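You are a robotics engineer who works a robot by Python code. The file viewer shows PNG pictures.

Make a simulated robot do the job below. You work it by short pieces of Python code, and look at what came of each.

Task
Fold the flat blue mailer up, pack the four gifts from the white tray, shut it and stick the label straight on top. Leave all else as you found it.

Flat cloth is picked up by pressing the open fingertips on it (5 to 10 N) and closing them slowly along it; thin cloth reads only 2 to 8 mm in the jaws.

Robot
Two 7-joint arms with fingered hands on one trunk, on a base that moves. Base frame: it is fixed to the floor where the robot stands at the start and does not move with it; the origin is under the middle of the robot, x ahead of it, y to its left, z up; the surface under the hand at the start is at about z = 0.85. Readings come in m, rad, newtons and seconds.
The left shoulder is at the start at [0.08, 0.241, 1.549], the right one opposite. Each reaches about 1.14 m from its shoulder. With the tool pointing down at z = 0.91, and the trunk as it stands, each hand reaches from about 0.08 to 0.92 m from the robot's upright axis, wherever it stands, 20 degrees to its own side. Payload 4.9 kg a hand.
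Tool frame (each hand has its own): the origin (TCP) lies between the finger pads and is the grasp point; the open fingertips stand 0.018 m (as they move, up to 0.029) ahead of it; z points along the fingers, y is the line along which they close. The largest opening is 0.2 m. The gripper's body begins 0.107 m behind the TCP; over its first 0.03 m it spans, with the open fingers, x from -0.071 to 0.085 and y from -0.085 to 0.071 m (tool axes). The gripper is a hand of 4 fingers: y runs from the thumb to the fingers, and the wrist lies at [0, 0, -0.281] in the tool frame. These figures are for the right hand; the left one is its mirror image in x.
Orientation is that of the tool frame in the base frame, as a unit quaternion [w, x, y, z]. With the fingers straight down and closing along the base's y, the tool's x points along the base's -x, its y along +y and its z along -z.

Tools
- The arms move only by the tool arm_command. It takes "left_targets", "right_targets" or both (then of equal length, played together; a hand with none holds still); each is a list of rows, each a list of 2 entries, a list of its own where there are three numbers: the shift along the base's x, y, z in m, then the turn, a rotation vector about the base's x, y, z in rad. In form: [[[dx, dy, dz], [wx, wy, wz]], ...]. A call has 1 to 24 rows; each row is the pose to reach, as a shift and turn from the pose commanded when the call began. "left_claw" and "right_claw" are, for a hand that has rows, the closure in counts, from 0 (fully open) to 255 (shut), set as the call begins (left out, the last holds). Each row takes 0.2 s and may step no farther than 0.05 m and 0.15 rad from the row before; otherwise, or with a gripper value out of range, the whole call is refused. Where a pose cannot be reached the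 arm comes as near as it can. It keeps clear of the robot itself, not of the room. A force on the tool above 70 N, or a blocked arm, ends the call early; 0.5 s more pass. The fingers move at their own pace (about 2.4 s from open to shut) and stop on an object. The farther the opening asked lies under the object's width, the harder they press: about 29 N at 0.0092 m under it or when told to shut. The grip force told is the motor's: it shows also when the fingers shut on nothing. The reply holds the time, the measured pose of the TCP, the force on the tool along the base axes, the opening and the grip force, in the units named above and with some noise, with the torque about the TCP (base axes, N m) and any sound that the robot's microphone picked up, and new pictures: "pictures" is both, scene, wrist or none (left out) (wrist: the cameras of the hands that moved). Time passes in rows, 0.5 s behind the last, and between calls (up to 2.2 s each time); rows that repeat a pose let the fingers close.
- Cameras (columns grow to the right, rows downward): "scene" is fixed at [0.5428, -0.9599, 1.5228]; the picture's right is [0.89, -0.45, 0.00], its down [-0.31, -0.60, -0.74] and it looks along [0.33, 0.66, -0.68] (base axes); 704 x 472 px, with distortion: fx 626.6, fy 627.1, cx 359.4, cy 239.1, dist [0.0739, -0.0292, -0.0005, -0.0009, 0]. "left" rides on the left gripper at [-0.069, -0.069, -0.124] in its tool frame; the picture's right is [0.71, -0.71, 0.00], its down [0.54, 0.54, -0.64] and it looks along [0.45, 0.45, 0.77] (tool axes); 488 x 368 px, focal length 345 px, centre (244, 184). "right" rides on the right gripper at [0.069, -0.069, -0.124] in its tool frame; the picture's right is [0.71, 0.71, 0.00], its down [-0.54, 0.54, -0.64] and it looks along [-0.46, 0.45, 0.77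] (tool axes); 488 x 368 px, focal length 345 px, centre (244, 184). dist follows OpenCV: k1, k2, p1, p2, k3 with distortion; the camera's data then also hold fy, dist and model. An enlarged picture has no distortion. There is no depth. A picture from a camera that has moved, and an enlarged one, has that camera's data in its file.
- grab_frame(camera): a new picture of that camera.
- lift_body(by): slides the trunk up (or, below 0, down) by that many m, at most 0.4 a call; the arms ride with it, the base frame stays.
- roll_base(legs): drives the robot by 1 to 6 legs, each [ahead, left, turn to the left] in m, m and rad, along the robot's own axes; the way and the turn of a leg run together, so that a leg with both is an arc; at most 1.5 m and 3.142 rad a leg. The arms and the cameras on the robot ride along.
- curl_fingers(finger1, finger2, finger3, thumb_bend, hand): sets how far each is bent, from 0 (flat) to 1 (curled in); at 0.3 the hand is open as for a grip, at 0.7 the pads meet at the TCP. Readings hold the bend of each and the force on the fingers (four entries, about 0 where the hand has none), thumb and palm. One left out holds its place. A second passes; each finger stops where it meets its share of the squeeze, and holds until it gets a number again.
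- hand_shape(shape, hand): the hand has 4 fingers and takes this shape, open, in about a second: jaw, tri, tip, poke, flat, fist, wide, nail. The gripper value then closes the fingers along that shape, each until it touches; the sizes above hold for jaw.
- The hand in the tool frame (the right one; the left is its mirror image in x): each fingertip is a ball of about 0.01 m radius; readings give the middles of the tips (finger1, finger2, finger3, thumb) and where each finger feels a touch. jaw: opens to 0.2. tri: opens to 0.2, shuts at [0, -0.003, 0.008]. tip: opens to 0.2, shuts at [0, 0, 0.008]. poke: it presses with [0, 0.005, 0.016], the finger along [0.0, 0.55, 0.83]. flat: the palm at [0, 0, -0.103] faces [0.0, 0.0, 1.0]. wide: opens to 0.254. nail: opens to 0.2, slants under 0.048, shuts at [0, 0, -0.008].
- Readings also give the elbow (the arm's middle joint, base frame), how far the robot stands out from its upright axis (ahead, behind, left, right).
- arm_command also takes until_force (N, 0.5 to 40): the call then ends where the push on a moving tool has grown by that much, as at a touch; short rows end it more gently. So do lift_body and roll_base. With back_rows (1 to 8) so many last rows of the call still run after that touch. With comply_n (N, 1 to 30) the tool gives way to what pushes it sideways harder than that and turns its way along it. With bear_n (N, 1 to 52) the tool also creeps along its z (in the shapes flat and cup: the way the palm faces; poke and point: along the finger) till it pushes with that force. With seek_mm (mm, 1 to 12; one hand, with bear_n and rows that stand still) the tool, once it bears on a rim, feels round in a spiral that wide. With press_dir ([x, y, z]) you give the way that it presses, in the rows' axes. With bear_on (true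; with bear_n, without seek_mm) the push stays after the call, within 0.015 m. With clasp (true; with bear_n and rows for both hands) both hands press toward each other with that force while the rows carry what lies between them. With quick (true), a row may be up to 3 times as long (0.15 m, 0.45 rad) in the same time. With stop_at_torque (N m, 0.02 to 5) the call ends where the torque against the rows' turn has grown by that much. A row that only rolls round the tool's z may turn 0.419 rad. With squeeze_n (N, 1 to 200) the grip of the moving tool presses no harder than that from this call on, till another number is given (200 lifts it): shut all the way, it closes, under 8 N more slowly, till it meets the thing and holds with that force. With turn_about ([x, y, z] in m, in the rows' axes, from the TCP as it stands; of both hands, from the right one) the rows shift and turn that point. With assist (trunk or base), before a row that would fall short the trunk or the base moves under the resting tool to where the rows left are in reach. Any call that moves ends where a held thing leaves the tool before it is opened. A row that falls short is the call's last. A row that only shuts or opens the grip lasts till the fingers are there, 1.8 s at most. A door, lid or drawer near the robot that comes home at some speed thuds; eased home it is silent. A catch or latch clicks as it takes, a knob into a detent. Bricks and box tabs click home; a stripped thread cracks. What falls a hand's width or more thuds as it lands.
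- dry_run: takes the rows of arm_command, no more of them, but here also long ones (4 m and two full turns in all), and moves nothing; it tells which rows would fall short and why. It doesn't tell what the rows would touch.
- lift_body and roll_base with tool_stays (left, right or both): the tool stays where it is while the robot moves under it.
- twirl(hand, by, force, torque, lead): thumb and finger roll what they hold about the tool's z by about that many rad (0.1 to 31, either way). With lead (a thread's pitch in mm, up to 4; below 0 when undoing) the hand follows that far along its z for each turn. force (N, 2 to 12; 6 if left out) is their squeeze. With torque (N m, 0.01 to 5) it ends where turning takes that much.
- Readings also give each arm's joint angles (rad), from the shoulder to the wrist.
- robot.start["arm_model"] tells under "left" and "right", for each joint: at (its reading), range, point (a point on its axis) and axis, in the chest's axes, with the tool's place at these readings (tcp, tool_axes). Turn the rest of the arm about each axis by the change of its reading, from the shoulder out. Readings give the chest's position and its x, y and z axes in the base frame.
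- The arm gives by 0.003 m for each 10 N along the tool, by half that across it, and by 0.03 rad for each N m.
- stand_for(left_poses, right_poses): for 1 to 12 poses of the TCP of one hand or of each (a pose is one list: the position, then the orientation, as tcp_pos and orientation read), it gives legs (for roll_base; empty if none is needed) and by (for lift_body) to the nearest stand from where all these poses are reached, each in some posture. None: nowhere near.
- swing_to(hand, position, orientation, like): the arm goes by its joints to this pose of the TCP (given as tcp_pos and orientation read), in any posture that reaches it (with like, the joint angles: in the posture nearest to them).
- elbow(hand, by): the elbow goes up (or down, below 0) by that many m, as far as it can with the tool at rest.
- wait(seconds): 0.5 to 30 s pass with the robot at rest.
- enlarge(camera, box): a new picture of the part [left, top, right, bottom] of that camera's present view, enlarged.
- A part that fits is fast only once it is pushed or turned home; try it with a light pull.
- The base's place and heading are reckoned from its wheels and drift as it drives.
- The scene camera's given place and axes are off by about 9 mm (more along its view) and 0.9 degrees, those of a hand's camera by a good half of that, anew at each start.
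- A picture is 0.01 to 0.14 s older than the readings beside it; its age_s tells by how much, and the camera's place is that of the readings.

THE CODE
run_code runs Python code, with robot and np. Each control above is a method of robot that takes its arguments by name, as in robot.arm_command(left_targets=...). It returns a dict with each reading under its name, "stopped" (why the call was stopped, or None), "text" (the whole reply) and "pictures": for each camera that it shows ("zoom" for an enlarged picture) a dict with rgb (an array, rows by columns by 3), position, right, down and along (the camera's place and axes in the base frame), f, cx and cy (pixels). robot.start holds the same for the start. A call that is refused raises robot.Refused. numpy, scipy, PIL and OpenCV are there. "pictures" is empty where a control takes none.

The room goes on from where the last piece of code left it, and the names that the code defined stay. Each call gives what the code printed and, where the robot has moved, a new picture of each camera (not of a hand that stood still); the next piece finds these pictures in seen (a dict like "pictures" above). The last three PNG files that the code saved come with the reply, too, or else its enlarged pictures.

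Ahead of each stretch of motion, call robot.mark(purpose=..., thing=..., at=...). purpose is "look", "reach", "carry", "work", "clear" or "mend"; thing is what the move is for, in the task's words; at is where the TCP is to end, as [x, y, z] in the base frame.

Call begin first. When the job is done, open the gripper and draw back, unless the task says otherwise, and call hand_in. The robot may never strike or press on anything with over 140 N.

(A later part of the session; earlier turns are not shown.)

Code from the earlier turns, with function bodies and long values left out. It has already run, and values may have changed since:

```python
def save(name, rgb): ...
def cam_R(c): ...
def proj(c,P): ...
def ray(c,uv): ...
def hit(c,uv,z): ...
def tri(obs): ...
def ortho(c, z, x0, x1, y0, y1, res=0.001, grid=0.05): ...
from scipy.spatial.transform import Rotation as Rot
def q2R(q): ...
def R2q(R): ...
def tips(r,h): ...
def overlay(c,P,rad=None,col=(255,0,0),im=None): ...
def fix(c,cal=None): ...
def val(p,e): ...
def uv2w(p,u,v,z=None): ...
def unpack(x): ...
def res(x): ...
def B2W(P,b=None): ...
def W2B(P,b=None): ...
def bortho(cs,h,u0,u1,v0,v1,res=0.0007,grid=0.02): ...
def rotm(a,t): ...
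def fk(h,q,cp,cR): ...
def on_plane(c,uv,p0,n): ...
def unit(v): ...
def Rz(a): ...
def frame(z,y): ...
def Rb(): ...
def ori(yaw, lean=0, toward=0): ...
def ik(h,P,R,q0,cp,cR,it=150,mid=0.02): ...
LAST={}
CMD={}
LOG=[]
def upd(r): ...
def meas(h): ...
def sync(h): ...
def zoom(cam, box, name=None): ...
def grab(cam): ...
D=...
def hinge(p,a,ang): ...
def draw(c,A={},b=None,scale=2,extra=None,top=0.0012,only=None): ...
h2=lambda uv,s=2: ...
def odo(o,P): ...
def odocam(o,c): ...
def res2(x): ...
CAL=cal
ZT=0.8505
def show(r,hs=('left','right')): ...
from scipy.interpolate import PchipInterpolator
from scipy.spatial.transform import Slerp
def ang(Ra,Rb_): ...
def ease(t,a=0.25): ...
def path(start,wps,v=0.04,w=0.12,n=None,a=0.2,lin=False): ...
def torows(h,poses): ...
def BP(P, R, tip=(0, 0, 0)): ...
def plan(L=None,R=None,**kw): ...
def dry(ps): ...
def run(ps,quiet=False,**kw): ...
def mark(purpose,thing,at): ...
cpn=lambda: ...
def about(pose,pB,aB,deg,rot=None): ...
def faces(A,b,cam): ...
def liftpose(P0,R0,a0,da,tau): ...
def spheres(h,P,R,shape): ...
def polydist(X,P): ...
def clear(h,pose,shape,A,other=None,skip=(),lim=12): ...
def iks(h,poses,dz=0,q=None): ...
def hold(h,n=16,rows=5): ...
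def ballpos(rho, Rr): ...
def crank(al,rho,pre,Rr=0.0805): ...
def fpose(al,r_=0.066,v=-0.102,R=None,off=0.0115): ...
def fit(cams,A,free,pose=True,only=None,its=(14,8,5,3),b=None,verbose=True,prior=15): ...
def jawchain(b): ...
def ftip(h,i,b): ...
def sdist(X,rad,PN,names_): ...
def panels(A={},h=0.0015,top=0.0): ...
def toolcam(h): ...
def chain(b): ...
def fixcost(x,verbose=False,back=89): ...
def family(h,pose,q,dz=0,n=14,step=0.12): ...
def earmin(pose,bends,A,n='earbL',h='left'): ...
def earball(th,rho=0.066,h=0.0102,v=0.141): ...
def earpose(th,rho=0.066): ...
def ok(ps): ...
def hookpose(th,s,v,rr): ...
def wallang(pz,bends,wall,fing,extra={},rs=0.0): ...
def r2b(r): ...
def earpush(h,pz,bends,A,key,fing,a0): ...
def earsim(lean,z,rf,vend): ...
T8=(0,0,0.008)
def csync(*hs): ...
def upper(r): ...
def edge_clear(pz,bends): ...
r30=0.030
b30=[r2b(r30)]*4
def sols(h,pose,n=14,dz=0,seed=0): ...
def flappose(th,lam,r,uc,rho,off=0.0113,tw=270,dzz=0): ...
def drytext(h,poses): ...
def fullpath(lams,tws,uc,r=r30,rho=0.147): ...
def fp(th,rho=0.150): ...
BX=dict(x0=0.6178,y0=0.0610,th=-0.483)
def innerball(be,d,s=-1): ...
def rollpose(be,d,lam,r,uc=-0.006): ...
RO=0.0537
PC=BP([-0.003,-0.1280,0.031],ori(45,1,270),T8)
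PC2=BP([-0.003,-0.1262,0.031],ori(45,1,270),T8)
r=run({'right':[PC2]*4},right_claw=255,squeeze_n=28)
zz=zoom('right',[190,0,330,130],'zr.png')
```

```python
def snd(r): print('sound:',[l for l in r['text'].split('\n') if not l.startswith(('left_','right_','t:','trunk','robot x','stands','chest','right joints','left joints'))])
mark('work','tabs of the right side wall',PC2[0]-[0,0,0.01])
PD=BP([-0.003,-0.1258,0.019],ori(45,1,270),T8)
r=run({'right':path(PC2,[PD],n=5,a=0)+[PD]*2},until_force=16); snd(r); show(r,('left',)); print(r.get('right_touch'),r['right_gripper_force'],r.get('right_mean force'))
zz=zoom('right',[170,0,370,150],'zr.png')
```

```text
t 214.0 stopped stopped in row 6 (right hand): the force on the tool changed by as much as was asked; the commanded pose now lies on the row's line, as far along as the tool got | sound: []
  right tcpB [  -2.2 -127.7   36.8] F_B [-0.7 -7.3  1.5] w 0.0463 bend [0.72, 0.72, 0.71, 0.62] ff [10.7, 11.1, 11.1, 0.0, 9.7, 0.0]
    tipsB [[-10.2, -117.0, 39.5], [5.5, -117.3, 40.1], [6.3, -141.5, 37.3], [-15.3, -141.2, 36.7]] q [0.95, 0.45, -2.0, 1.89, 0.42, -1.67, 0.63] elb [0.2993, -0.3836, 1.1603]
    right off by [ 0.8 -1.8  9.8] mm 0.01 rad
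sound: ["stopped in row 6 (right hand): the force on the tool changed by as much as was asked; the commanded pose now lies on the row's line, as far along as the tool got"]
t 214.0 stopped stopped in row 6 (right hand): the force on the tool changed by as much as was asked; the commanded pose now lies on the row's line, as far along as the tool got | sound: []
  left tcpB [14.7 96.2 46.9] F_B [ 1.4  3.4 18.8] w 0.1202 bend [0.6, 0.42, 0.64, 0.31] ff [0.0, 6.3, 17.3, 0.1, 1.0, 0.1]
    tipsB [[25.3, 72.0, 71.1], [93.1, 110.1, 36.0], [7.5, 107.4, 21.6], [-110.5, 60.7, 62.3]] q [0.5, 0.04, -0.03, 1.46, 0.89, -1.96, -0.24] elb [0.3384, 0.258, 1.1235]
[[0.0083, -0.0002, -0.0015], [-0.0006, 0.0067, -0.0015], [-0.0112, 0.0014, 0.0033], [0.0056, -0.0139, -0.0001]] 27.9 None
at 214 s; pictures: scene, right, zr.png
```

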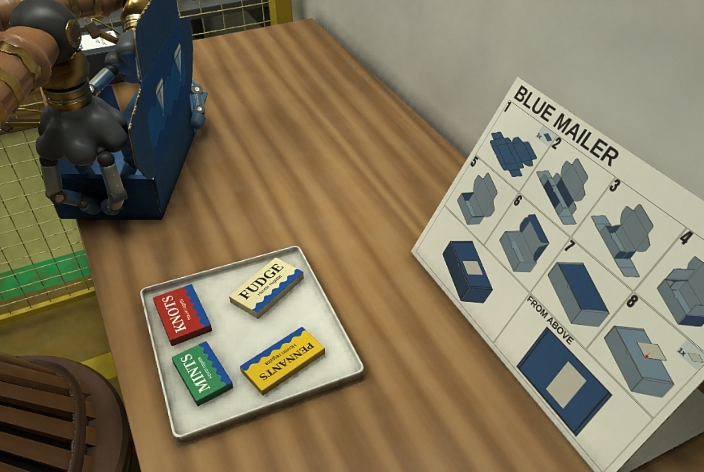

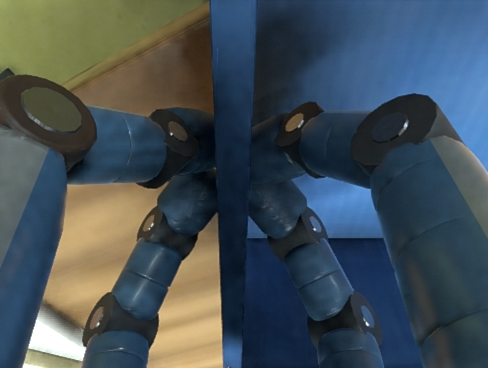

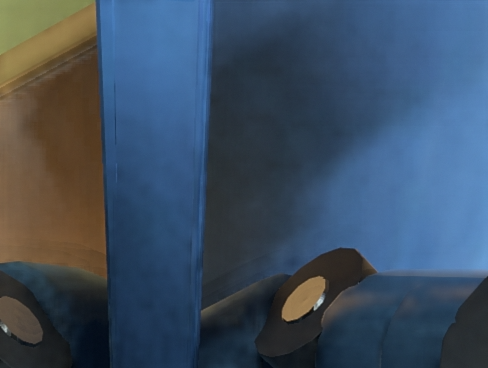

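```python
csync('right'); P0,R0=CMD['right']; print(W2B(P0)*1e3)
t=(P0+Rb()@np.array([0,-0.002,0]),R0)
r=upd(robot.arm_command(right_targets=torows('right',[t]*8),bear_n=22,press_dir=[0,0,-1])); snd(r); show(r); print(r.get('right_touch'),r.get('right_mean force'))
zz=zoom('right',[170,0,370,150],'zr.png'); zoom('scene',[30,130,190,250],'z0.png')
```

```text
[  -2.9775 -126.8776   35.3685]
sound: ['heard: click, click']
t 216.1 stopped None | sound: ['heard: click, click']
  left tcpB [14.6 96.3 46.6] F_B [ 0.3  3.9 20.4] w 0.1202 bend [0.6, 0.42, 0.64, 0.31] ff [0.1, 6.2, 18.2, 0.1, 0.8, 0.0]
    tipsB [[25.2, 72.1, 70.7], [92.9, 110.2, 35.7], [7.4, 107.5, 21.3], [-110.6, 60.7, 61.9]] q [0.5, 0.04, -0.03, 1.46, 0.88, -1.96, -0.25] elb [0.3429, 0.255, 1.1222]
  right tcpB [  -3.  -129.2   34.5] F_B [ 1.4 -4.2 21.8] w 0.0431 bend [0.72, 0.72, 0.72, 0.63] ff [18.8, 18.8, 14.2, 0.0, 16.5, 0.1]
    tipsB [[-10.1, -118.2, 37.1], [5.2, -118.6, 37.4], [2.6, -142.5, 36.9], [-15.6, -141.6, 34.3]] q [0.96, 0.46, -2.01, 1.89, 0.42, -1.66, 0.63] elb [0.2932, -0.3832, 1.1599]
[[0.0078, 0.001, 0.0006], [0.0013, 0.0083, -0.0003], [-0.0077, -0.0003, 0.0042], [0.004, -0.0125, 0.0]] [-1.82, -4.51, 19.48]
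at 216 s; pictures: scene, zr.png, z0.png
```

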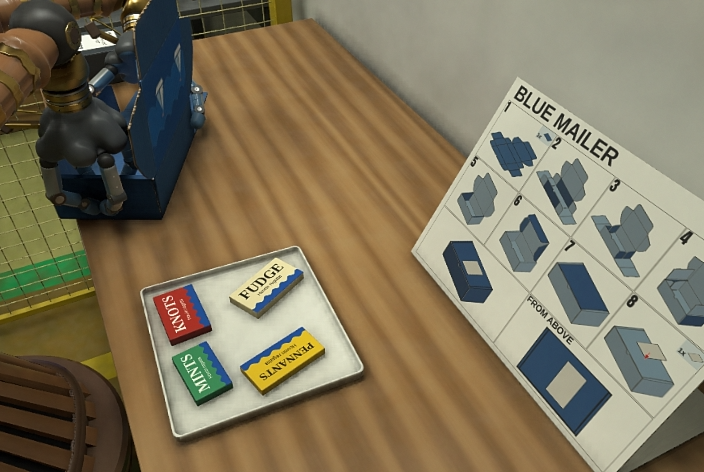

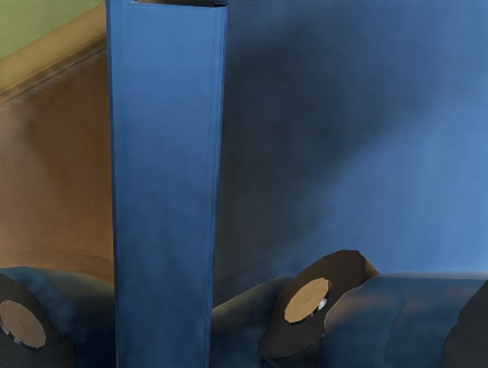

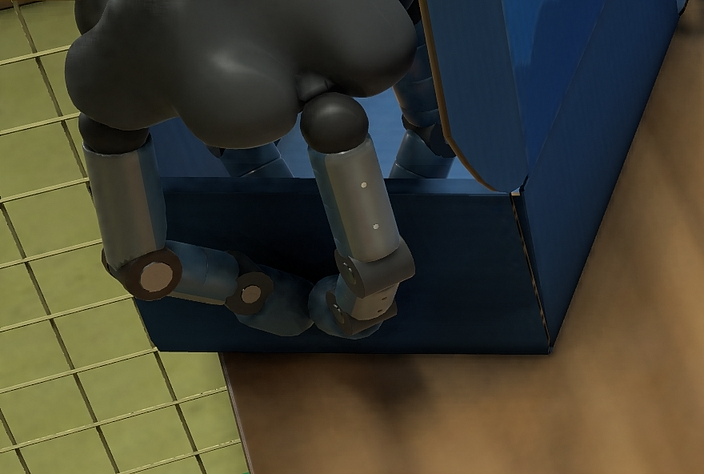

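```python
csync('right'); print('R cmd',W2B(CMD['right'][0])*1e3)
z=zoom('scene',[0,0,400,310])
AL=dict(front=89,back=89,outR=90,rollR=180,earfR=90,earbR=90,earbL=42,lid=-1)
As,bs=fit([z],AL,['front','back','lid'],only=['outR','back','lid','dustR','outL','inL','earfL','front']); save('z.png',draw(z,As,bs,1.3))
BX=dict(x0=0.6170,y0=0.0600,th=-0.483)
Pm,Rm=meas('left'); LBn=[0.6,0.47,0.56,0.29]
for d in [(0,0,0),(2,15,14),(3,35,26),(4,70,36),(4,110,46),(0,150,60)]:
    pz=(Pm+Rb()@np.array(d)/1e3,Rm); print(d,clear('left',pz,LBn if d[1]>20 else [0.6,0.42,0.6,0.29],AL,lim=12))
BN=dict(x0=0.600,y0=-0.035,th=0.35)
```

```text
R cmd [  -2.8109 -128.821    26.5837]
fit {'x0': 0.6206, 'y0': 0.0528, 'th': -0.4609} {'front': 85.5, 'back': 91.6, 'lid': -4.2} n 25 med 0.47 mm
(0, 0, 0) ['f3.1-base -2', 'f4.1-front -10', 'f2.2-back -2', 'f4.0-earfL -1', 'f2.2-earbL -2', 'f3.1-outL -4', 'f3.1-table -1']
(2, 15, 14) ['f4.2-front -8', 'f2.2-back -0', 'f4.1-earfL 4', 'f2.2-earbL -0', 'f3.1-outL 10']
(3, 35, 26) ['f4.2-front -9', 'f2.2-back 7', 'f4.1-earfL 5', 'f2.2-earbL 1']
(4, 70, 36) ['f4.2-front -2', 'f4.2-earfL -1', 'f3.2-earbL 10']
(4, 110, 46) ['f4.2-earfL 11']
(0, 150, 60) []
at 216 s; pictures: scene, z.png
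```

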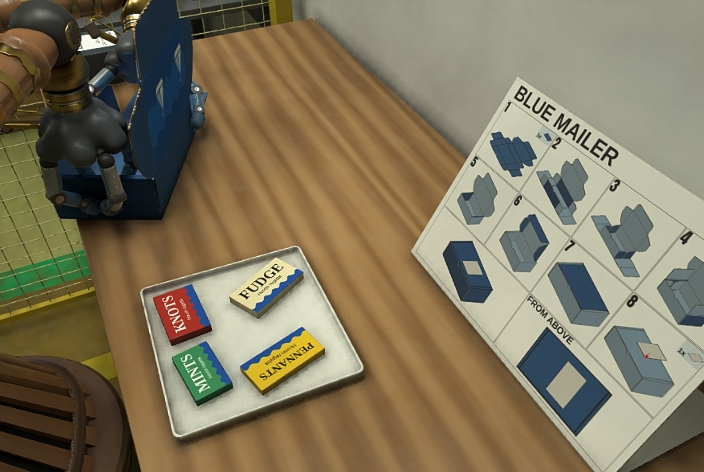

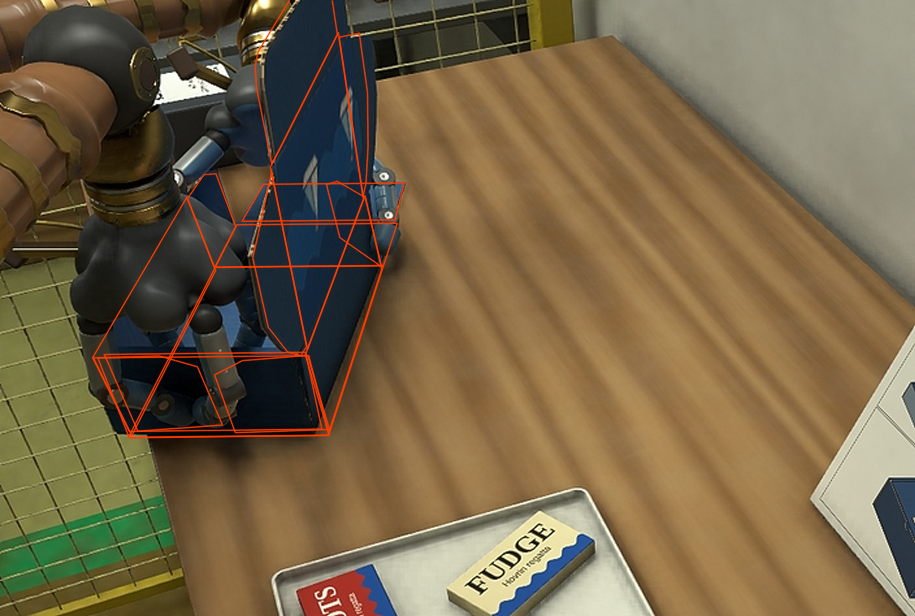

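```python
mark('clear','front and back walls of the mailer',Pm+Rb()@np.array([0.002,0.15,0.06]))
r=upd(robot.curl_fingers(finger2=0.36,thumb_bend=0.03,hand='left')); show(r,('left',)); snd(r)
csync('left'); P0,R0=CMD['left']; Pm,Rm=meas('left'); print('cmd-meas',Rb().T@(P0-Pm)*1e3,ang(R0,Rm))
wps=[(Pm+Rb()@np.array(d)/1e3,R0) for d in [(1,6,8),(3,33,26),(4,70,38),(2,150,62)]]
for pz in wps: print(clear('left',pz,[0.6,0.36,0.56,0.03],AL,lim=12))
pl=path(CMD['left'],wps,v=[0.012,0.018,0.03,0.035])
Pr,Rr=CMD['right']; tr=(Pr+[0,0,0.006],Rr)
ps={'left':pl,'right':path(CMD['right'],[tr],n=len(pl))}
if ok(ps):
    r=run(ps); snd(r)
    z=zoom('scene',[0,0,400,310])
    As,bs=fit([z],AL,['front','back','lid']); save('z.png',draw(z,As,bs,1.3))
```

```text
t 217.4 stopped None | sound: []
  left tcpB [13.8 98.6 46.3] F_B [-1.3  4.6 16.9] w 0.1404 bend [0.6, 0.36, 0.64, 0.13] ff [0.0, 0.1, 17.7, 0.0, 0.0, 0.0]
    tipsB [[24.4, 74.4, 70.5], [106.0, 117.1, 32.8], [7.7, 109.6, 21.8], [-132.8, 69.7, 71.6]] q [0.5, 0.04, -0.03, 1.46, 0.88, -1.96, -0.25] elb [0.3429, 0.255, 1.1222]
sound: []
cmd-meas [-0.2578 -3.8715 -5.8673] 0.03961222550012672
['f3.2-base -1', 'f4.1-front 1', 'f2.2-back 11', 'f4.1-earfL 4', 'f2.2-earbL 11', 'f3.1-outL -2', 'f3.1-table 1']
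[]
['f3.2-earbL 11']
[]
9 rows: ok
t 219.8 stopped None | sound: []
  left tcpB [ 16.2 249.9 107.8] F_B [ 0.1  1.2 -0.6] w 0.1403 bend [0.6, 0.36, 0.55, 0.13] ff [0.0, 0.1, 0.0, 0.0, 0.0, 0.0]
    tipsB [[26.7, 226.3, 132.6], [108.4, 268.9, 92.6], [5.9, 266.2, 63.7], [-130.4, 221.7, 133.7]] q [1.13, 0.36, -0.67, 1.26, 1.14, -2.02, -0.22] elb [0.4178, 0.3721, 1.1595]
  right tcpB [  -2.9 -127.4   36. ] F_B [ 1.4 -2.7  6.1] w 0.0426 bend [0.72, 0.72, 0.72, 0.63] ff [17.7, 17.0, 11.9, 0.0, 13.9, 0.0]
    tipsB [[-10.1, -116.5, 38.5], [5.3, -116.8, 38.9], [2.9, -139.8, 36.3], [-15.5, -139.8, 35.8]] q [0.96, 0.46, -2.01, 1.89, 0.42, -1.66, 0.63] elb [0.2961, -0.381, 1.1618]
    left off by [ 0.4  1.3 -0.5] mm 0.013 rad
    right off by [-0.4  0.1  3.4] mm 0.003 rad
sound: []
fit {'x0': 0.6176, 'y0': 0.0588, 'th': -0.4962} {'front': 88.0, 'back': 86.4, 'lid': -2.4} n 89 med 0.66 mm
at 220 s; pictures: scene, left, z.png
```

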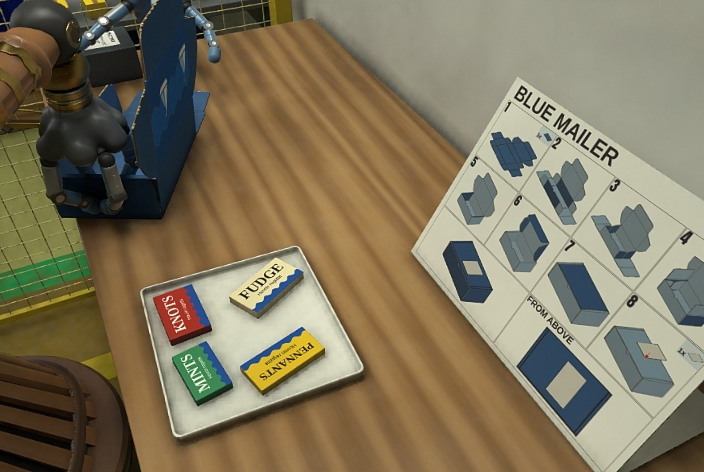

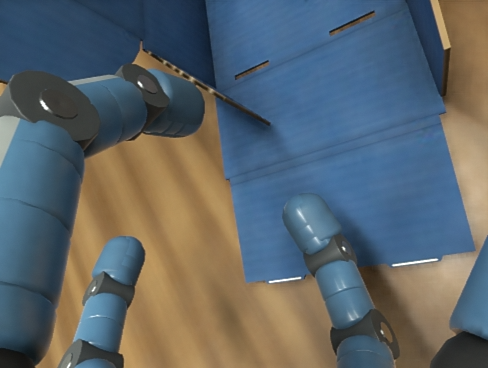

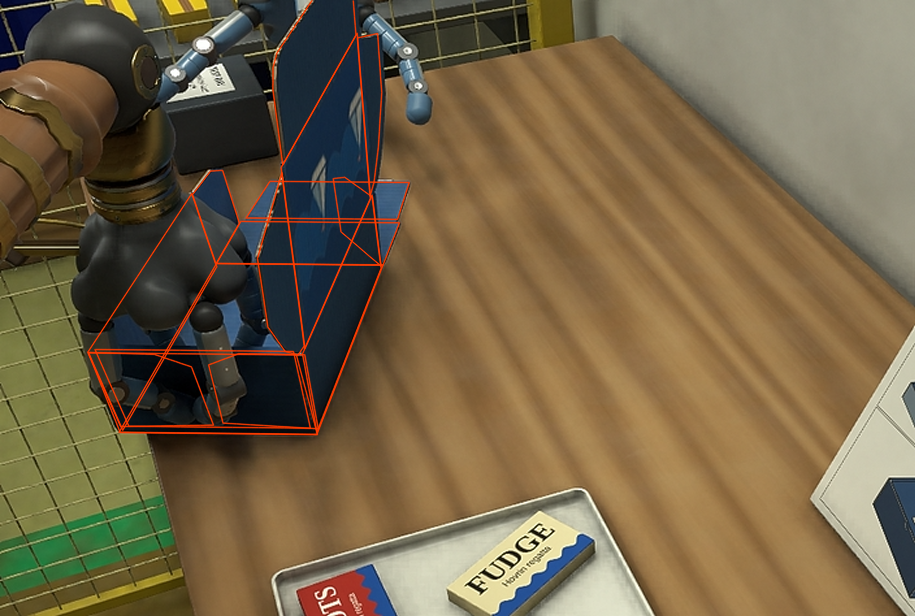

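```python
BX=dict(bs); B0=dict(BX); AL=dict(front=88,back=87,outR=90,rollR=180,earfR=90,earbR=90,earbL=42,lid=-2)
class inbox:
    def __init__(s,b): s.b=b
    def __enter__(s):
        global BX; s.old=BX; BX=s.b
    def __exit__(s,*a):
        global BX; BX=s.old
def relpose(pz): return W2B(pz[0]),Rb().T@pz[1]
def obst(h,pz,bends):
    X,rad,N=spheres(h,*pz,bends); out=[]
    for nm,lo,hi in(('disp',[0.55,0.41,0.85],[0.72,0.53,0.945]),('tray',[0.55,-0.53,0.85],[0.81,-0.245,0.878]),('table',[0.503,-1.2,0.78],[1.2,0.555,ZT]),('card',[0.95,-1.0,0.85],[1.2,-0.35,1.2])):
        d=np.linalg.norm(np.maximum(0,np.maximum(np.array(lo)-X,X-np.array(hi))),axis=1)-rad; i=d.argmin()
        if d[i]<0.03: out.append('%s-%s %.0f'%(N[i],nm,d[i]*1e3))
    return out
def clr(h,pz,bends,A,other=None,lim=12): return [x for x in clear(h,pz,bends,A,other=other,lim=lim) if '-table' not in x]+obst(h,pz,bends)
relR=relpose(CMD['right']); relR=(relR[0]+[0,0.0005,0.003],relR[1]); relL=relpose(CMD['left'])
LW=[relL,(np.array([0,0.300,0.125]),ori(-35,38,95)),(np.array([0,0.288,0.090]),ori(-84,20,90)),(np.array([0,0.240,0.060]),ori(-90,16,90))]; LS=[0,0.45,0.8,1]
fL=PchipInterpolator(LS,np.array([x[0] for x in LW])); sL=Slerp(LS,Rot.from_matrix([x[1] for x in LW]))
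N_=22; ps={'left':[],'right':[]}; LBw=[0.6,0.36,0.55,0.03]
for i in range(1,N_+1):
    s=float(ease(np.array([i/N_]),0.2)[0]); sb=float(ease(np.array([min(1,i/19)]),0.25)[0])
    bb={k:B0[k]+(BN[k]-B0[k])*sb for k in B0}
    with inbox(bb):
        pr=BP(*relR); pl=BP(fL(s),sL(s).as_matrix()); ps['right'].append(pr); ps['left'].append(pl)
        if i%2==0: print(i,clr('left',pl,LBw,AL,other=('right',pr,[0.68]*4)),obst('right',pr,[0.68]*4))
for h in ps: print(h,max(np.linalg.norm(a[0]-b_[0]) for a,b_ in zip([CMD[h]]+ps[h],ps[h])),max(ang(a[1],b_[1]) for a,b_ in zip([CMD[h]]+ps[h],ps[h])))
ok(ps); psturn=ps
with inbox(BN): print('wide',clr('left',ps['left'][-1],[0.03]*4,AL))
iks('left',ps['left'][3::6]); iks('right',ps['right'][3::6])
```

```text
2 ['hands f1.2-body 292'] ['f3.2-table 17']
4 ['hands f1.2-body 303', 'f3.0-disp 26'] ['f3.2-table 17']
6 ['hands f1.2-body 317', 'f3.0-disp 6'] ['f3.2-table 17']
8 ['hands f1.2-body 329', 'f3.0-disp 8'] ['f3.2-table 17']
10 ['hands f2.2-body 318', 'f4.1-disp 24'] ['f3.2-table 17']
12 ['hands f2.2-body 295'] ['f3.2-table 17']
14 ['hands f2.2-body 275'] ['f3.2-table 17']
16 ['hands f2.2-body 263'] ['f3.2-table 17']
18 ['hands f2.2-f2.0 245'] ['f3.2-table 17']
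20 ['hands f2.2-f2.0 222'] ['f3.2-table 17']
22 ['hands f2.2-f2.0 214'] ['f3.2-table 17']
left 0.0227334531026536 0.11149122212305165
right 0.010731592720185677 0.0593805839607734
22 rows: left hand would fall short: row 17, 18, 19, 20, 21, 22 (row 17: joint 1, 3 at its end (1 is at the shoulder); short by 0.006 m and 0.017 rad; another posture of the arm reaches the last pose; with assist the robot looks for a place from which the rows are in reach)
wide []
   left dz 0 err 0.000 margin 0.28 [ 1.59  0.73 -1.63  1.38  1.68 -1.57 -0.26] elbow [0.38 0.53 1.24]
   left dz 0 err 0.000 margin 0.19 [ 1.68  1.37 -2.36  1.94  1.86 -0.63 -0.54] elbow [0.35 0.67 1.45]
   left dz 0 err 0.019 margin 0.00 [ 1.68  1.32 -2.57  2.29  0.65 -0.74  0.04] elbow [0.34 0.66 1.42]
   left dz 0 err 0.027 margin 0.00 [ 1.53  1.17 -2.57  2.26  0.48 -0.93  0.18] elbow [0.4  0.62 1.36]
   right dz 0 err 0.000 margin 0.50 [ 0.69  0.81 -2.07  1.88  0.7  -1.43  0.83] elbow [ 0.41 -0.45  1.25]
   right dz 0 err 0.000 margin 0.49 [ 0.71  0.92 -2.08  1.83  0.8  -1.34  0.42] elbow [ 0.42 -0.48  1.28]
   right dz 0 err 0.000 margin 0.55 [ 0.74  0.91 -2.02  1.76  0.84 -1.34 -0.04] elbow [ 0.42 -0.49  1.28]
   right dz 0 err 0.000 margin 0.56 [ 0.75  0.91 -2.    1.75  0.84 -1.35 -0.12] elbow [ 0.42 -0.49  1.28]
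at 220 s; pictures: scene
```

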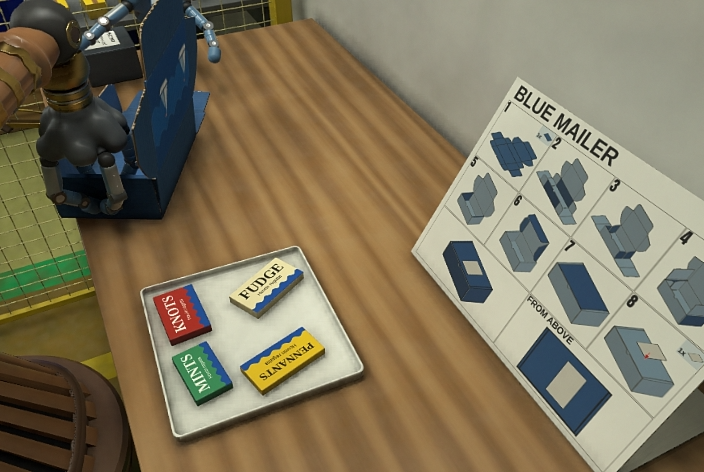

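```python
def tipmL(r): return (np.array([-r,0,0.008])+np.array([0,r,0.008]))/2   # left hand: fingers 1 and 2 are the inner pair at yaw -45
def flapL(th,lam,r,uc,rho,off=0.0113,tw=90,dzz=0):
    a=np.radians(th); ball=np.array([uc,D['L2']+rho*np.cos(a)+off*np.sin(a),0.0013+rho*np.sin(a)-off*np.cos(a)+dzz])
    return BP(ball,Rz(np.radians(tw-90))@ori(-45,lam,90),tipmL(r))
def rollL(be,d,lam,r,uc=-0.006):
    p=innerball(be,d); return BP([uc,-p[0],p[1]],ori(-45,lam,90),tipmL(r))
def keyL(tw0=95):
    E=ori(-90,16,90)
    return [BP([0,0.24,0.052],E,T8),BP([0,0.103,0.05],E,T8),BP([0,0.215,0.056],E,T8),BP([-0.035,0.318,0.055],Rz(np.radians(tw0-90))@ori(-58,48,90),T8),flapL(0,85,r30,-0.055,0.2,tw=tw0,dzz=-0.02),flapL(0,85,r30,-0.05,0.15,tw=tw0,dzz=-0.024),
            flapL(20,72,r30,-0.05,0.15,tw=tw0),flapL(50,50,r30,-0.04,0.15,tw=(tw0+90)/2),flapL(90,22,RO,-0.01,0.145),rollL(114,0.054,9,RO),BP([0,0.128,0.031],ori(-45,1,90),T8)]
def chestat(x,y,hd,dz):
    c_,R_=cpn(); o=np.array(LAST['robot x, y, heading']); M=Rz(hd-o[2]); return np.array([x,y,dz])+M@(c_-[o[0],o[1],0]),M@R_
def track(h,poses,q,ch,sub=4):
    out=[]; prev=None
    for pz in poses:
        for p_ in ([pz] if prev is None else path(prev,[pz],n=sub,a=0)):
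            q,e,m,pts=ik(h,*p_,q,*ch,it=60)
        out.append((e,m,pts[3],q)); prev=pz
    return out
with inbox(BN): KL=keyL()
for base in [(0.155,0.021,-0.204),(0.10,0.02,0.0),(0.04,0.0,0.0),(0.08,-0.03,0.2),(0.04,-0.06,0.2)]:
    for dz in (0,0.1):
        ch=chestat(*base,dz)
        for nm,q0 in(('up',[1.13,0.36,-0.67,1.26,1.14,-2.0,-0.22]),('dn',[-0.3,-0.4,0.2,2.0,0.4,-1.5,0])):
            o=track('left',KL,q0,ch); print(base,dz,nm,'err %.3f'%max(x[0] for x in o),'margins',np.round([x[1] for x in o],2),'elb y max %.2f'%max(x[2][1] for x in o),o[0][3].round(1))
```

```text
(0.155, 0.021, -0.204) 0 up err 0.000 margins [0.31 0.4  0.31 0.4  0.4  0.48 0.45 0.37 0.15 0.32 0.27] elb y max 0.37 [ 0.9 -0.6 -0.3  2.3  0.1 -1.7 -1.6]
(0.155, 0.021, -0.204) 0 dn err 0.000 margins [0.31 0.41 0.31 0.38 0.4  0.48 0.45 0.37 0.15 0.32 0.27] elb y max 0.44 [-0.5 -0.7  0.4  2.3  0.5 -1.4 -0.8]
(0.155, 0.021, -0.204) 0.1 up err 0.855 margins [0.54 0.63 0.56 0.51 0.06 0.04 0.   0.   0.   0.   0.  ] elb y max 0.58 [ 0.9 -0.6 -0.3  2.   0.1 -1.5 -1.7]
(0.155, 0.021, -0.204) 0.1 dn err 0.855 margins [0.52 0.66 0.56 0.45 0.09 0.04 0.   0.   0.   0.   0.  ] elb y max 0.58 [-0.5 -0.6  0.4  2.   0.4 -1.2 -0.9]
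(0.1, 0.02, 0.0) 0 up err 0.000 margins [0.27 0.35 0.29 0.52 0.44 0.53 0.59 0.48 0.32 0.25 0.23] elb y max 0.39 [ 0.9 -0.4 -0.6  2.1  0.  -1.7 -1.5]
(0.1, 0.02, 0.0) 0 dn err 0.000 margins [0.4  0.4  0.43 0.5  0.45 0.53 0.59 0.48 0.32 0.25 0.23] elb y max 0.39 [-0.7 -0.4  0.5  2.1  0.4 -1.6 -1. ]
(0.1, 0.02, 0.0) 0.1 up err 1.102 margins [0.5  0.58 0.52 0.53 0.   0.08 0.   0.   0.   0.   0.  ] elb y max 0.39 [ 0.9 -0.4 -0.6  1.9  0.  -1.5 -1.6]
(0.1, 0.02, 0.0) 0.1 dn err 0.059 margins [0.62 0.63 0.62 0.59 0.52 0.   0.71 0.59 0.54 0.49 0.47] elb y max 0.40 [-0.6 -0.4  0.4  1.9  0.4 -1.4 -1. ]
(0.04, 0.0, 0.0) 0 up err 0.000 margins [0.24 0.35 0.27 0.35 0.36 0.5  0.67 0.58 0.3  0.24 0.23] elb y max 0.39 [ 1.  -0.3 -0.8  2.   0.1 -1.8 -1.5]
(0.04, 0.0, 0.0) 0 dn err 0.000 margins [0.33 0.37 0.34 0.6  0.43 0.5  0.67 0.58 0.3  0.24 0.23] elb y max 0.39 [-0.6 -0.2  0.5  2.   0.4 -1.7 -1.1]
(0.04, 0.0, 0.0) 0.1 up err 0.160 margins [0.47 0.58 0.5  0.44 0.   0.28 0.28 0.55 0.1  0.   0.  ] elb y max 0.44 [ 1.  -0.3 -0.7  1.7  0.1 -1.5 -1.5]
(0.04, 0.0, 0.0) 0.1 dn err 0.400 margins [0.56 0.6  0.56 0.72 0.19 0.05 0.68 0.67 0.51 0.48 0.48] elb y max 0.42 [-0.6 -0.2  0.5  1.7  0.4 -1.4 -1.2]
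(0.08, -0.03, 0.2) 0 up err 0.000 margins [0.23 0.34 0.25 0.28 0.04 0.18 0.52 0.61 0.24 0.23 0.24] elb y max 0.36 [ 1.  -0.3 -0.9  2.   0.1 -1.8 -1.5]
(0.08, -0.03, 0.2) 0 dn err 0.000 margins [0.3  0.35 0.3  0.65 0.41 0.46 0.69 0.61 0.24 0.23 0.24] elb y max 0.37 [-0.6 -0.2  0.5  2.   0.3 -1.7 -1.2]
(0.08, -0.03, 0.2) 0.1 up err 0.420 margins [0.46 0.57 0.48 0.38 0.   0.   0.   0.   0.19 0.6  0.65] elb y max 0.58 [ 1.  -0.3 -0.8  1.7  0.1 -1.5 -1.6]
(0.08, -0.03, 0.2) 0.1 dn err 0.361 margins [0.53 0.59 0.53 0.67 0.   0.07 0.61 0.71 0.47 0.47 0.48] elb y max 0.41 [-0.6 -0.2  0.4  1.7  0.3 -1.5 -1.3]
(0.04, -0.06, 0.2) 0 up err 0.000 margins [0.23 0.36 0.25 0.2  0.16 0.29 0.2  0.3  0.15 0.23 0.25] elb y max 0.31 [ 1.  -0.1 -1.   1.9  0.2 -1.8 -1.4]
(0.04, -0.06, 0.2) 0 dn err 0.000 margins [0.26 0.34 0.26 0.47 0.04 0.05 0.63 0.66 0.16 0.22 0.25] elb y max 0.37 [-0.5 -0.1  0.5  1.9  0.3 -1.7 -1.3]
(0.04, -0.06, 0.2) 0.1 up err 0.232 margins [0.46 0.59 0.48 0.36 0.   0.   0.4  0.63 0.15 0.   0.  ] elb y max 0.36 [ 1.  -0.1 -1.   1.6  0.2 -1.5 -1.5]
(0.04, -0.06, 0.2) 0.1 dn err 0.452 margins [0.49 0.57 0.5  0.49 0.   0.   0.   0.   0.07 0.68 0.66] elb y max 0.53 [-0.5 -0.1  0.5  1.6  0.3 -1.5 -1.4]
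at 220 s; pictures: none, as the robot has not moved
```

```python
ch=cpn(); q0=np.array(LAST['left_joint angles'])
with inbox(BN):
    PRE=BP([0,0.268,0.085],ori(-90,18,90),T8)
    best=None
    for seed in ([0.9,-0.6,-0.3,2.3,0.1,-1.7,-1.6],[0.4,-0.6,0.0,2.3,0.2,-1.7,-1.3],[-0.1,-0.6,0.2,2.3,0.4,-1.5,-1.0]):
        q1,e,m,pts=ik('left',*PRE,seed,*ch,mid=0.005); print(q1.round(2),'m %.2f'%m,pts[3].round(2))
        for s in np.linspace(0,1,7)[1:]:
            p_,T,pts,ax=fk('left',q0+(q1-q0)*s,*ch); print('    ',p_.round(3),pts[3].round(2),clr('left',(p_,T),LBw,AL,other=('right',psturn['right'][-1],[0.68]*4),lim=25))
for i in (0,4,8,12,16,21):
    sb=float(ease(np.array([min(1,(i+1)/19)]),0.25)[0])
    with inbox({k:B0[k]+(BN[k]-B0[k])*sb for k in B0}): print(i,clr('left',meas('left'),LBw,AL,lim=30))
```

```text
[ 0.71 -0.58 -0.12  2.34  0.25 -1.77 -1.58] m 0.23 [0.1  0.13 1.17]
     [0.731 0.22  0.945] [0.38 0.32 1.14] ['hands f1.2-f2.0 282']
     [0.708 0.183 0.933] [0.34 0.27 1.12] ['hands f1.2-f2.0 241']
     [0.674 0.164 0.925] [0.28 0.22 1.12] ['f1.2-back 18', 'f1.2-lid 22', 'f1.2-earbL 18', 'f1.1-dustL -13', 'f4.2-inL 4', 'hands f2.2-f2.0 208', 'f4.2-table 7']
     [0.628 0.165 0.922] [0.23 0.18 1.13] ['f1.2-earbL -4', 'body-dustL 12', 'f4.2-inL -4', 'hands f2.2-f2.0 184', 'f4.2-table -1']
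     [0.572 0.184 0.926] [0.16 0.15 1.15] ['f2.2-back 25', 'f2.2-lid 14', 'f1.2-earbL 18', 'f2.1-dustL 11', 'hands f2.2-f2.0 195', 'f4.2-table 10']
     [0.507 0.219 0.943] [0.1  0.13 1.17] ['hands f2.2-body 244']
[ 0.26 -0.58  0.13  2.34  0.38 -1.69 -1.33] m 0.23 [0.07 0.23 1.17]
     [0.738 0.198 0.952] [0.39 0.31 1.14] ['hands f1.2-f2.0 262']
     [0.713 0.144 0.942] [0.34 0.26 1.12] ['hands f1.2-f2.0 204']
     [0.672 0.12  0.932] [0.28 0.23 1.12] ['f1.2-back 3', 'f1.2-lid -11', 'f1.2-earbL 15', 'f1.0-dustL -11', 'f4.2-outL 15', 'f4.2-inL 13', 'hands f2.2-f2.0 169', 'f4.2-table 16']
     [0.619 0.125 0.924] [0.21 0.21 1.13] ['f2.2-lid 9', 'f1.2-earbL 20', 'body-dustL -13', 'f4.2-inL -1', 'hands f2.2-f2.0 146', 'f4.2-table 2']
     [0.562 0.16  0.925] [0.14 0.21 1.15] ['f2.1-lid 25', 'body-dustL 23', 'f4.2-inL 16', 'hands f2.2-f2.0 175', 'f4.2-table 12']
     [0.507 0.219 0.943] [0.07 0.23 1.17] ['hands f2.2-body 244']
[-0.14 -0.64  0.33  2.34  0.48 -1.58 -1.1 ] m 0.23 [0.06 0.33 1.19]
     [0.741 0.173 0.954] [0.39 0.31 1.14] ['hands f1.2-f2.0 239']
     [0.707 0.104 0.943] [0.33 0.25 1.12] ['f1.0-lid 15', 'f4.2-earbL 4', 'cam-dustL -3', 'hands f1.2-f2.0 164']
     [0.654 0.074 0.929] [0.26 0.23 1.12] ['f1.2-back 18', 'f1.0-lid 10', 'f4.1-earbL -10', 'body-dustL -26', 'f4.2-outL 15', 'hands f2.2-f2.0 123', 'f4.2-table 18']
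     [0.593 0.088 0.917] [0.19 0.23 1.13] ['f3.2-back -6', 'f2.1-lid -13', 'f3.2-earbL -9', 'body-dustL -25', 'f4.2-outL 6', 'f4.2-inL -4', 'hands f2.2-f2.0 111', 'f4.2-table 1']
     [0.539 0.14  0.917] [0.12 0.27 1.15] ['f3.2-earbL 2', 'f4.2-inL 5', 'hands f2.2-f2.0 164']
     [0.507 0.219 0.943] [0.06 0.33 1.19] ['hands f2.2-body 244']
0 []
4 []
8 []
12 []
16 []
21 []
at 220 s; pictures: none, as the robot has not moved
```

```python
def wori(yaw,lean,tw): return ori(yaw,lean,tw)   # same convention, used directly in the base frame
with inbox(BN): E1=BP([0,0.243,0.056],ori(-90,16,90),T8); PRE=BP([0,0.280,0.085],ori(-88,20,100),T8)
cands={}
for nm,w in {'a':[(np.array([0.70,0.29,0.99]),wori(-20,45,110)),(np.array([0.58,0.29,0.99]),wori(-50,35,135)),PRE,E1],
             'b':[(np.array([0.70,0.29,0.99]),wori(-20,50,130)),(np.array([0.58,0.29,0.99]),wori(-50,40,150)),PRE,E1],
             'c':[(np.array([0.72,0.27,0.99]),wori(-15,48,125)),(np.array([0.60,0.27,0.985]),wori(-45,36,160)),PRE,E1],
             'd':[(np.array([0.70,0.29,1.0]),wori(-20,35,130)),(np.array([0.58,0.28,0.99]),wori(-50,25,160)),PRE,E1]}.items():
    p=path(CMD['left'],w,n=18); cands[nm]=w
    print(nm,drytext('left',p+[KL[1],KL[2],KL[3],KL[5],KL[7],KL[8]]))
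    q=q0; 
    for i,pz in enumerate(p):
        q,e,m,pts=ik('left',*pz,q,*ch,it=45,mid=0.004)
        if i%3==2: print('     ',q.round(2),pts[3].round(2))
```

```text
a left hand would fall short: row 22, 23 (row 22: the arm would meet the robot's body; short by 0.089 m and 0.506 rad; another posture of the arm reaches the last pose; with assist the robot looks for a place from which the rows are
      [ 1.31  0.31 -0.83  1.43  1.12 -1.96 -0.26] [0.38 0.37 1.15]
      [ 1.46  0.02 -0.71  1.81  0.84 -1.98 -0.58] [0.32 0.27 1.12]
      [ 1.24 -0.21 -0.37  2.07  0.64 -1.95 -1.02] [0.27 0.19 1.12]
      [ 1.01 -0.45 -0.07  2.29  0.6  -1.79 -1.47] [0.17 0.12 1.15]
      [ 0.7  -0.62 -0.03  2.36  0.35 -1.7  -1.59] [0.08 0.13 1.18]
      [ 0.58 -0.58 -0.14  2.27  0.2  -1.67 -1.46] [0.09 0.16 1.17]
b left hand would fall short: row 22, 23 (row 22: the arm would meet the robot's body; short by 0.09 m and 0.524 rad; another posture of the arm reaches the last pose; with assist the robot looks for a place from which the rows are 
      [ 1.32  0.29 -0.82  1.45  1.1  -1.95 -0.27] [0.38 0.37 1.15]
      [ 1.42 -0.05 -0.62  1.85  0.81 -1.9  -0.64] [0.31 0.24 1.12]
      [ 1.21 -0.31 -0.27  2.09  0.74 -1.73 -1.09] [0.24 0.15 1.13]
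      [ 0.98 -0.57 -0.01  2.32  0.67 -1.55 -1.57] [0.13 0.1  1.17]
      [ 0.68 -0.63 -0.    2.37  0.38 -1.67 -1.58] [0.08 0.13 1.18]
      [ 0.54 -0.57 -0.12  2.27  0.21 -1.67 -1.44] [0.09 0.17 1.17]
c left hand would fall short: row 22, 23 (row 22: the arm would meet the robot's body; short by 0.09 m and 0.524 rad; another posture of the arm reaches the last pose; with assist the robot looks for a place from which the rows are 
      [ 1.31  0.27 -0.81  1.47  1.09 -1.94 -0.25] [0.37 0.36 1.15]
      [ 1.38 -0.08 -0.61  1.88  0.79 -1.86 -0.59] [0.3  0.23 1.12]
      [ 1.15 -0.32 -0.33  2.15  0.6  -1.7  -0.99] [0.23 0.15 1.13]
      [ 0.93 -0.64 -0.13  2.37  0.44 -1.39 -1.43] [0.11 0.08 1.19]
      [ 0.67 -0.64 -0.01  2.37  0.36 -1.66 -1.56] [0.07 0.14 1.19]
      [ 0.53 -0.57 -0.11  2.27  0.21 -1.67 -1.44] [0.09 0.17 1.17]
d left hand would fall short: row 22, 23 (row 22: the arm would meet the robot's body; short by 0.091 m and 0.524 rad; another posture of the arm reaches the last pose; with assist the robot looks for a place from which the rows are
      [ 1.31  0.31 -0.85  1.45  1.09 -1.96 -0.23] [0.38 0.37 1.15]
      [ 1.45  0.01 -0.77  1.89  0.7  -1.96 -0.5 ] [0.32 0.27 1.12]
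      [ 1.23 -0.26 -0.45  2.18  0.45 -1.82 -0.92] [0.26 0.16 1.13]
      [ 0.98 -0.52 -0.23  2.38  0.26 -1.64 -1.35] [0.16 0.1  1.16]
      [ 0.75 -0.63 -0.07  2.37  0.31 -1.69 -1.61] [0.09 0.12 1.19]
      [ 0.62 -0.58 -0.16  2.27  0.19 -1.68 -1.49] [0.09 0.15 1.17]
at 220 s; pictures: scene
```

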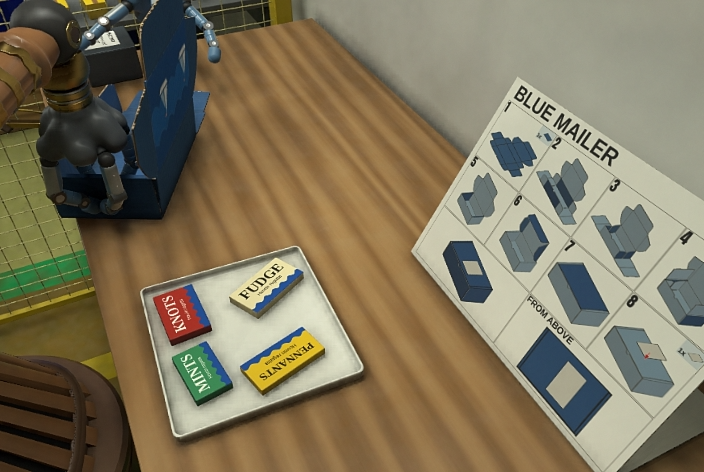

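```python
def drytext(h,poses,n=330):
    t=robot.dry_run(**{h+'_targets':torows(h,poses)})['text'].split('\n')[0]; return t[:n]
p0=path(CMD['left'],cands['a'],n=8)
for th,x0,y0,tw in [(0.35,0.60,-0.035,95),(0.35,0.60,-0.035,80),(0.35,0.60,-0.035,72),(0.25,0.59,-0.05,85),(0.25,0.59,-0.05,95),(0.45,0.61,-0.03,70)]:
    with inbox(dict(x0=x0,y0=y0,th=th)):
        K=keyL(tw); p=path(K[2],K[3:9],n=15,a=0)
        print(th,tw,obst('left',K[5],b30),drytext('left',p0+[K[2]]+p))
print(robot.stand_for(left_poses=[[*map(float,P),*map(float,R2q(R))] for P,R in KL])['text'])
```

```text
0.35 95 ['f2.1-table 12'] left hand would fall short: row 14, 15, 16, 17, 18, 19, 20, 21 (row 14: the arm would meet the robot's body; short by 0.006 m and 0.087 rad; another posture of the arm reaches the last pose; with assist the robot looks for a place from which the rows are in reach)
0.35 80 ['f2.0-table -5'] left hand would fall short: row 12, 13, 14, 15, 16, 17, 18, 19, 20, 21, 22, 23 (row 12: the arm would meet the robot's body; short by 0.013 m and 0.105 rad; another posture of the arm reaches the last pose; with assist the robot looks for a place from which the rows are in reach)
0.35 72 ['f2.0-table -12'] left hand would fall short: row 11, 12, 13, 14, 15, 16, 17, 18, 19, 20, 21, 22, 23 (row 11: the arm would meet the robot's body; short by 0.003 m and 0.017 rad; another posture of the arm reaches the last pose; with assist the robot looks for a place from which the rows are in reach)
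0.25 85 ['f2.0-table -12'] left hand would fall short: row 12, 13, 14, 15, 16, 17, 18, 19, 20, 21, 22, 23 (row 12: the arm would meet the robot's body; short by 0.011 m and 0.087 rad; another posture of the arm reaches the last pose; with assist the robot looks for a place from which the rows are in reach)
0.25 95 ['f2.0-table -10'] left hand would fall short: row 14, 15, 16, 17, 18, 19, 20, 21, 22 (row 14: the arm would meet the robot's body; short by 0.015 m and 0.192 rad; another posture of the arm reaches the last pose; with assist the robot looks for a place from which the rows are in reach)
0.45 70 ['f2.0-table 4'] left hand would fall short: row 12, 13, 14, 15, 16, 17, 18, 19, 20, 21, 22 (row 12: the arm would meet the robot's body; short by 0.021 m and 0.14 rad; another posture of the arm reaches the last pose; with assist the robot looks for a place from which the rows are in reach)
legs: [[-0.075, 0.0, 0.0]]
by: -0.1
at 220 s; pictures: scene
```

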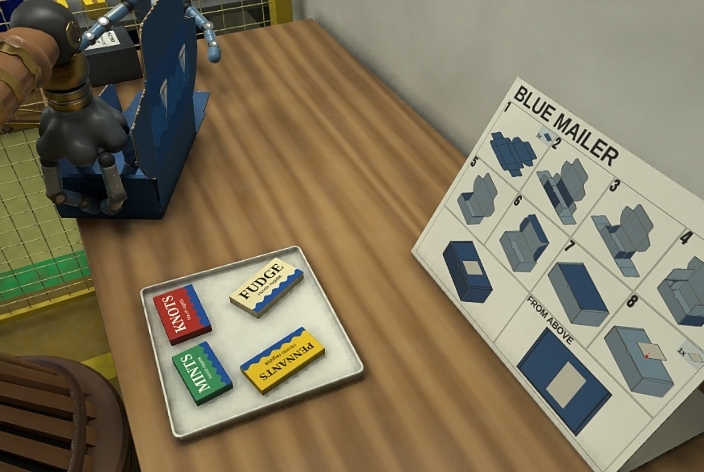

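```python
def emu(base,dz,poses):
    o=np.array(LAST['robot x, y, heading']); M=Rz(o[2]-base[2])
    return [(M@(P-[base[0],base[1],dz])+[o[0],o[1],0],M@R) for P,R in poses]
def short(t):
    return 'ok' if 'every row' in t else t.replace('left hand would fall short','').replace('right hand would fall short','')[:120]
LAB=(np.array([0.575,0.47,0.942]),frame([1,0,0],[0,0,-1]))
for base,dz in [((0.04,0.0,0.0),0),((0.04,0.0,0.0),-0.05),((0.07,0.0,0.0),0),((0.07,0.02,-0.1),0),((0.07,0.04,-0.204),0),((0.05,0.04,-0.204),-0.05),((0.08,-0.02,0.12),0),((0.08,0.04,0.12),0),((0.10,0.0,0.25),0)]:
    with inbox(BN):
        K=keyL(97)
        seq=[CMD['left']]+cands['a']+K[1:3]+path(K[2],K[3:9],n=13,a=0)+K[9:]
    print(base,dz,len(seq),short(drytext('left',emu(base,dz,seq))))
```

```text
(0.04, 0.0, 0.0) 0 22 : row 1 (row 1: the arm is stretched; short by 0.004 m and 0.0 rad; another posture of the arm reaches the last pose; wi
(0.04, 0.0, 0.0) -0.05 22 : row 21, 22 (row 21: the arm would meet the other arm; short by 0.012 m and 0.035 rad; another posture of the arm reach
(0.07, 0.0, 0.0) 0 22 ok
(0.07, 0.02, -0.1) 0 22 ok
(0.07, 0.04, -0.204) 0 22 ok
(0.05, 0.04, -0.204) -0.05 22 ok
(0.08, -0.02, 0.12) 0 22 ok
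(0.08, 0.04, 0.12) 0 22 : row 6, 7, 20, 21, 22 (row 6: the arm would meet the other arm; short by 0.045 m and 0.0 rad; the last pose is in reach
(0.1, 0.0, 0.25) 0 22 : row 6, 7, 20, 21, 22 (row 6: the arm would meet the other arm; short by 0.065 m and 0.0 rad; the last pose is in reach
at 220 s; pictures: scene
```

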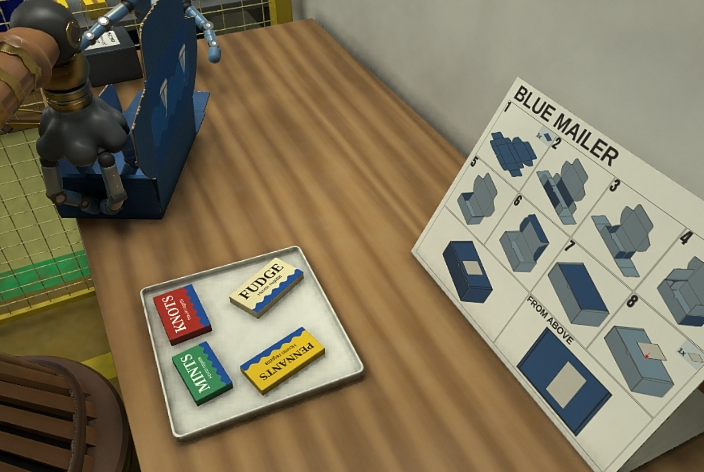

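```python
Pm,Rm=meas('left'); hd=-0.204; bad=False
for d in (0.03,0.06,0.09):
    x=clr('left',(Pm-d*np.array([np.cos(hd),np.sin(hd),0]),Rm),LBw,AL,lim=25); print(d,x)
    bad|=any(int(s.split()[-1])<8 for s in x)
if not bad:
    mark('reach','left ears of the mailer',Pm-0.09*np.array([np.cos(hd),np.sin(hd),0]))
    r=upd(robot.roll_base(legs=[[-0.09,0,0]],tool_stays='right')); show(r); print(r['robot x, y, heading'],r['chest position']); snd(r)
    csync('left','right')
    z=zoom('scene',[0,0,400,310]); As,bs=fit([z],AL,['front','back','lid']); save('z.png',draw(z,As,bs,1.3,extra=np.vstack([tips(r,'left'),tips(r,'right')])))
```

```text
0.03 ['f3.0-disp 18']
0.06 ['f3.0-disp 5']
0.09 ['f3.2-earfL 25', 'f3.0-disp 2']
at 220 s; pictures: none, as the robot has not moved
```

```python
mark('reach','left ears of the mailer',Pm)
r=upd(robot.roll_base(legs=[[-0.087,0,0]],tool_stays='both')); show(r); print(r['robot x, y, heading'],r['chest position']); snd(r)
csync('left','right')
z=zoom('scene',[0,0,400,310]); As,bs=fit([z],AL,['front','back','lid']); save('z.png',draw(z,As,bs,1.3,extra=np.vstack([tips(r,'left'),tips(r,'right')])))
print(CAL)
```

```text
t 222.3 stopped None | sound: []
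  left tcpB [ 15.3 252.3 107.1] F_B [-0.2 -0.2  0.6] w 0.1403 bend [0.6, 0.36, 0.55, 0.13] ff [0.1, 0.0, 0.0, 0.0, 0.0, 0.0]
    tipsB [[26.2, 228.9, 131.9], [107.2, 272.7, 92.0], [4.9, 268.4, 63.0], [-130.9, 221.7, 132.7]] q [0.92, 0.56, -0.66, 0.96, 1.25, -1.86, -0.25] elb [0.4165, 0.4154, 1.2062]
  right tcpB [   0.6 -123.    35. ] F_B [-1.4 -0.8  7. ] w 0.0422 bend [0.72, 0.72, 0.72, 0.63] ff [18.8, 17.0, 12.6, 0.0, 12.3, 0.0]
    tipsB [[-6.6, -112.1, 37.6], [8.8, -112.3, 37.9], [6.6, -135.2, 36.0], [-11.8, -135.5, 34.8]] q [0.72, 0.46, -1.68, 1.72, 0.47, -1.64, 0.51] elb [0.2547, -0.346, 1.1681]
[0.072, 0.0349, -0.198] [0.0789, 0.0369, 1.5693]
sound: []
fit {'x0': 0.6193, 'y0': 0.0586, 'th': -0.504} {'front': 88.1, 'back': 86.3, 'lid': -1.9} n 87 med 0.53 mm
{'scene': array([-0.0003,  0.0019,  0.0043, -0.0209, -0.0087, -0.0066]), 'right': array([ 0.0019, -0.0005,  0.0069,  0.0049, -0.007 , -0.0021]), 'left': array([ 0.002 ,  0.002 , -0.0012,  0.0057, -0.0081,  0.0016])}
at 222 s; pictures: scene, z.png
```

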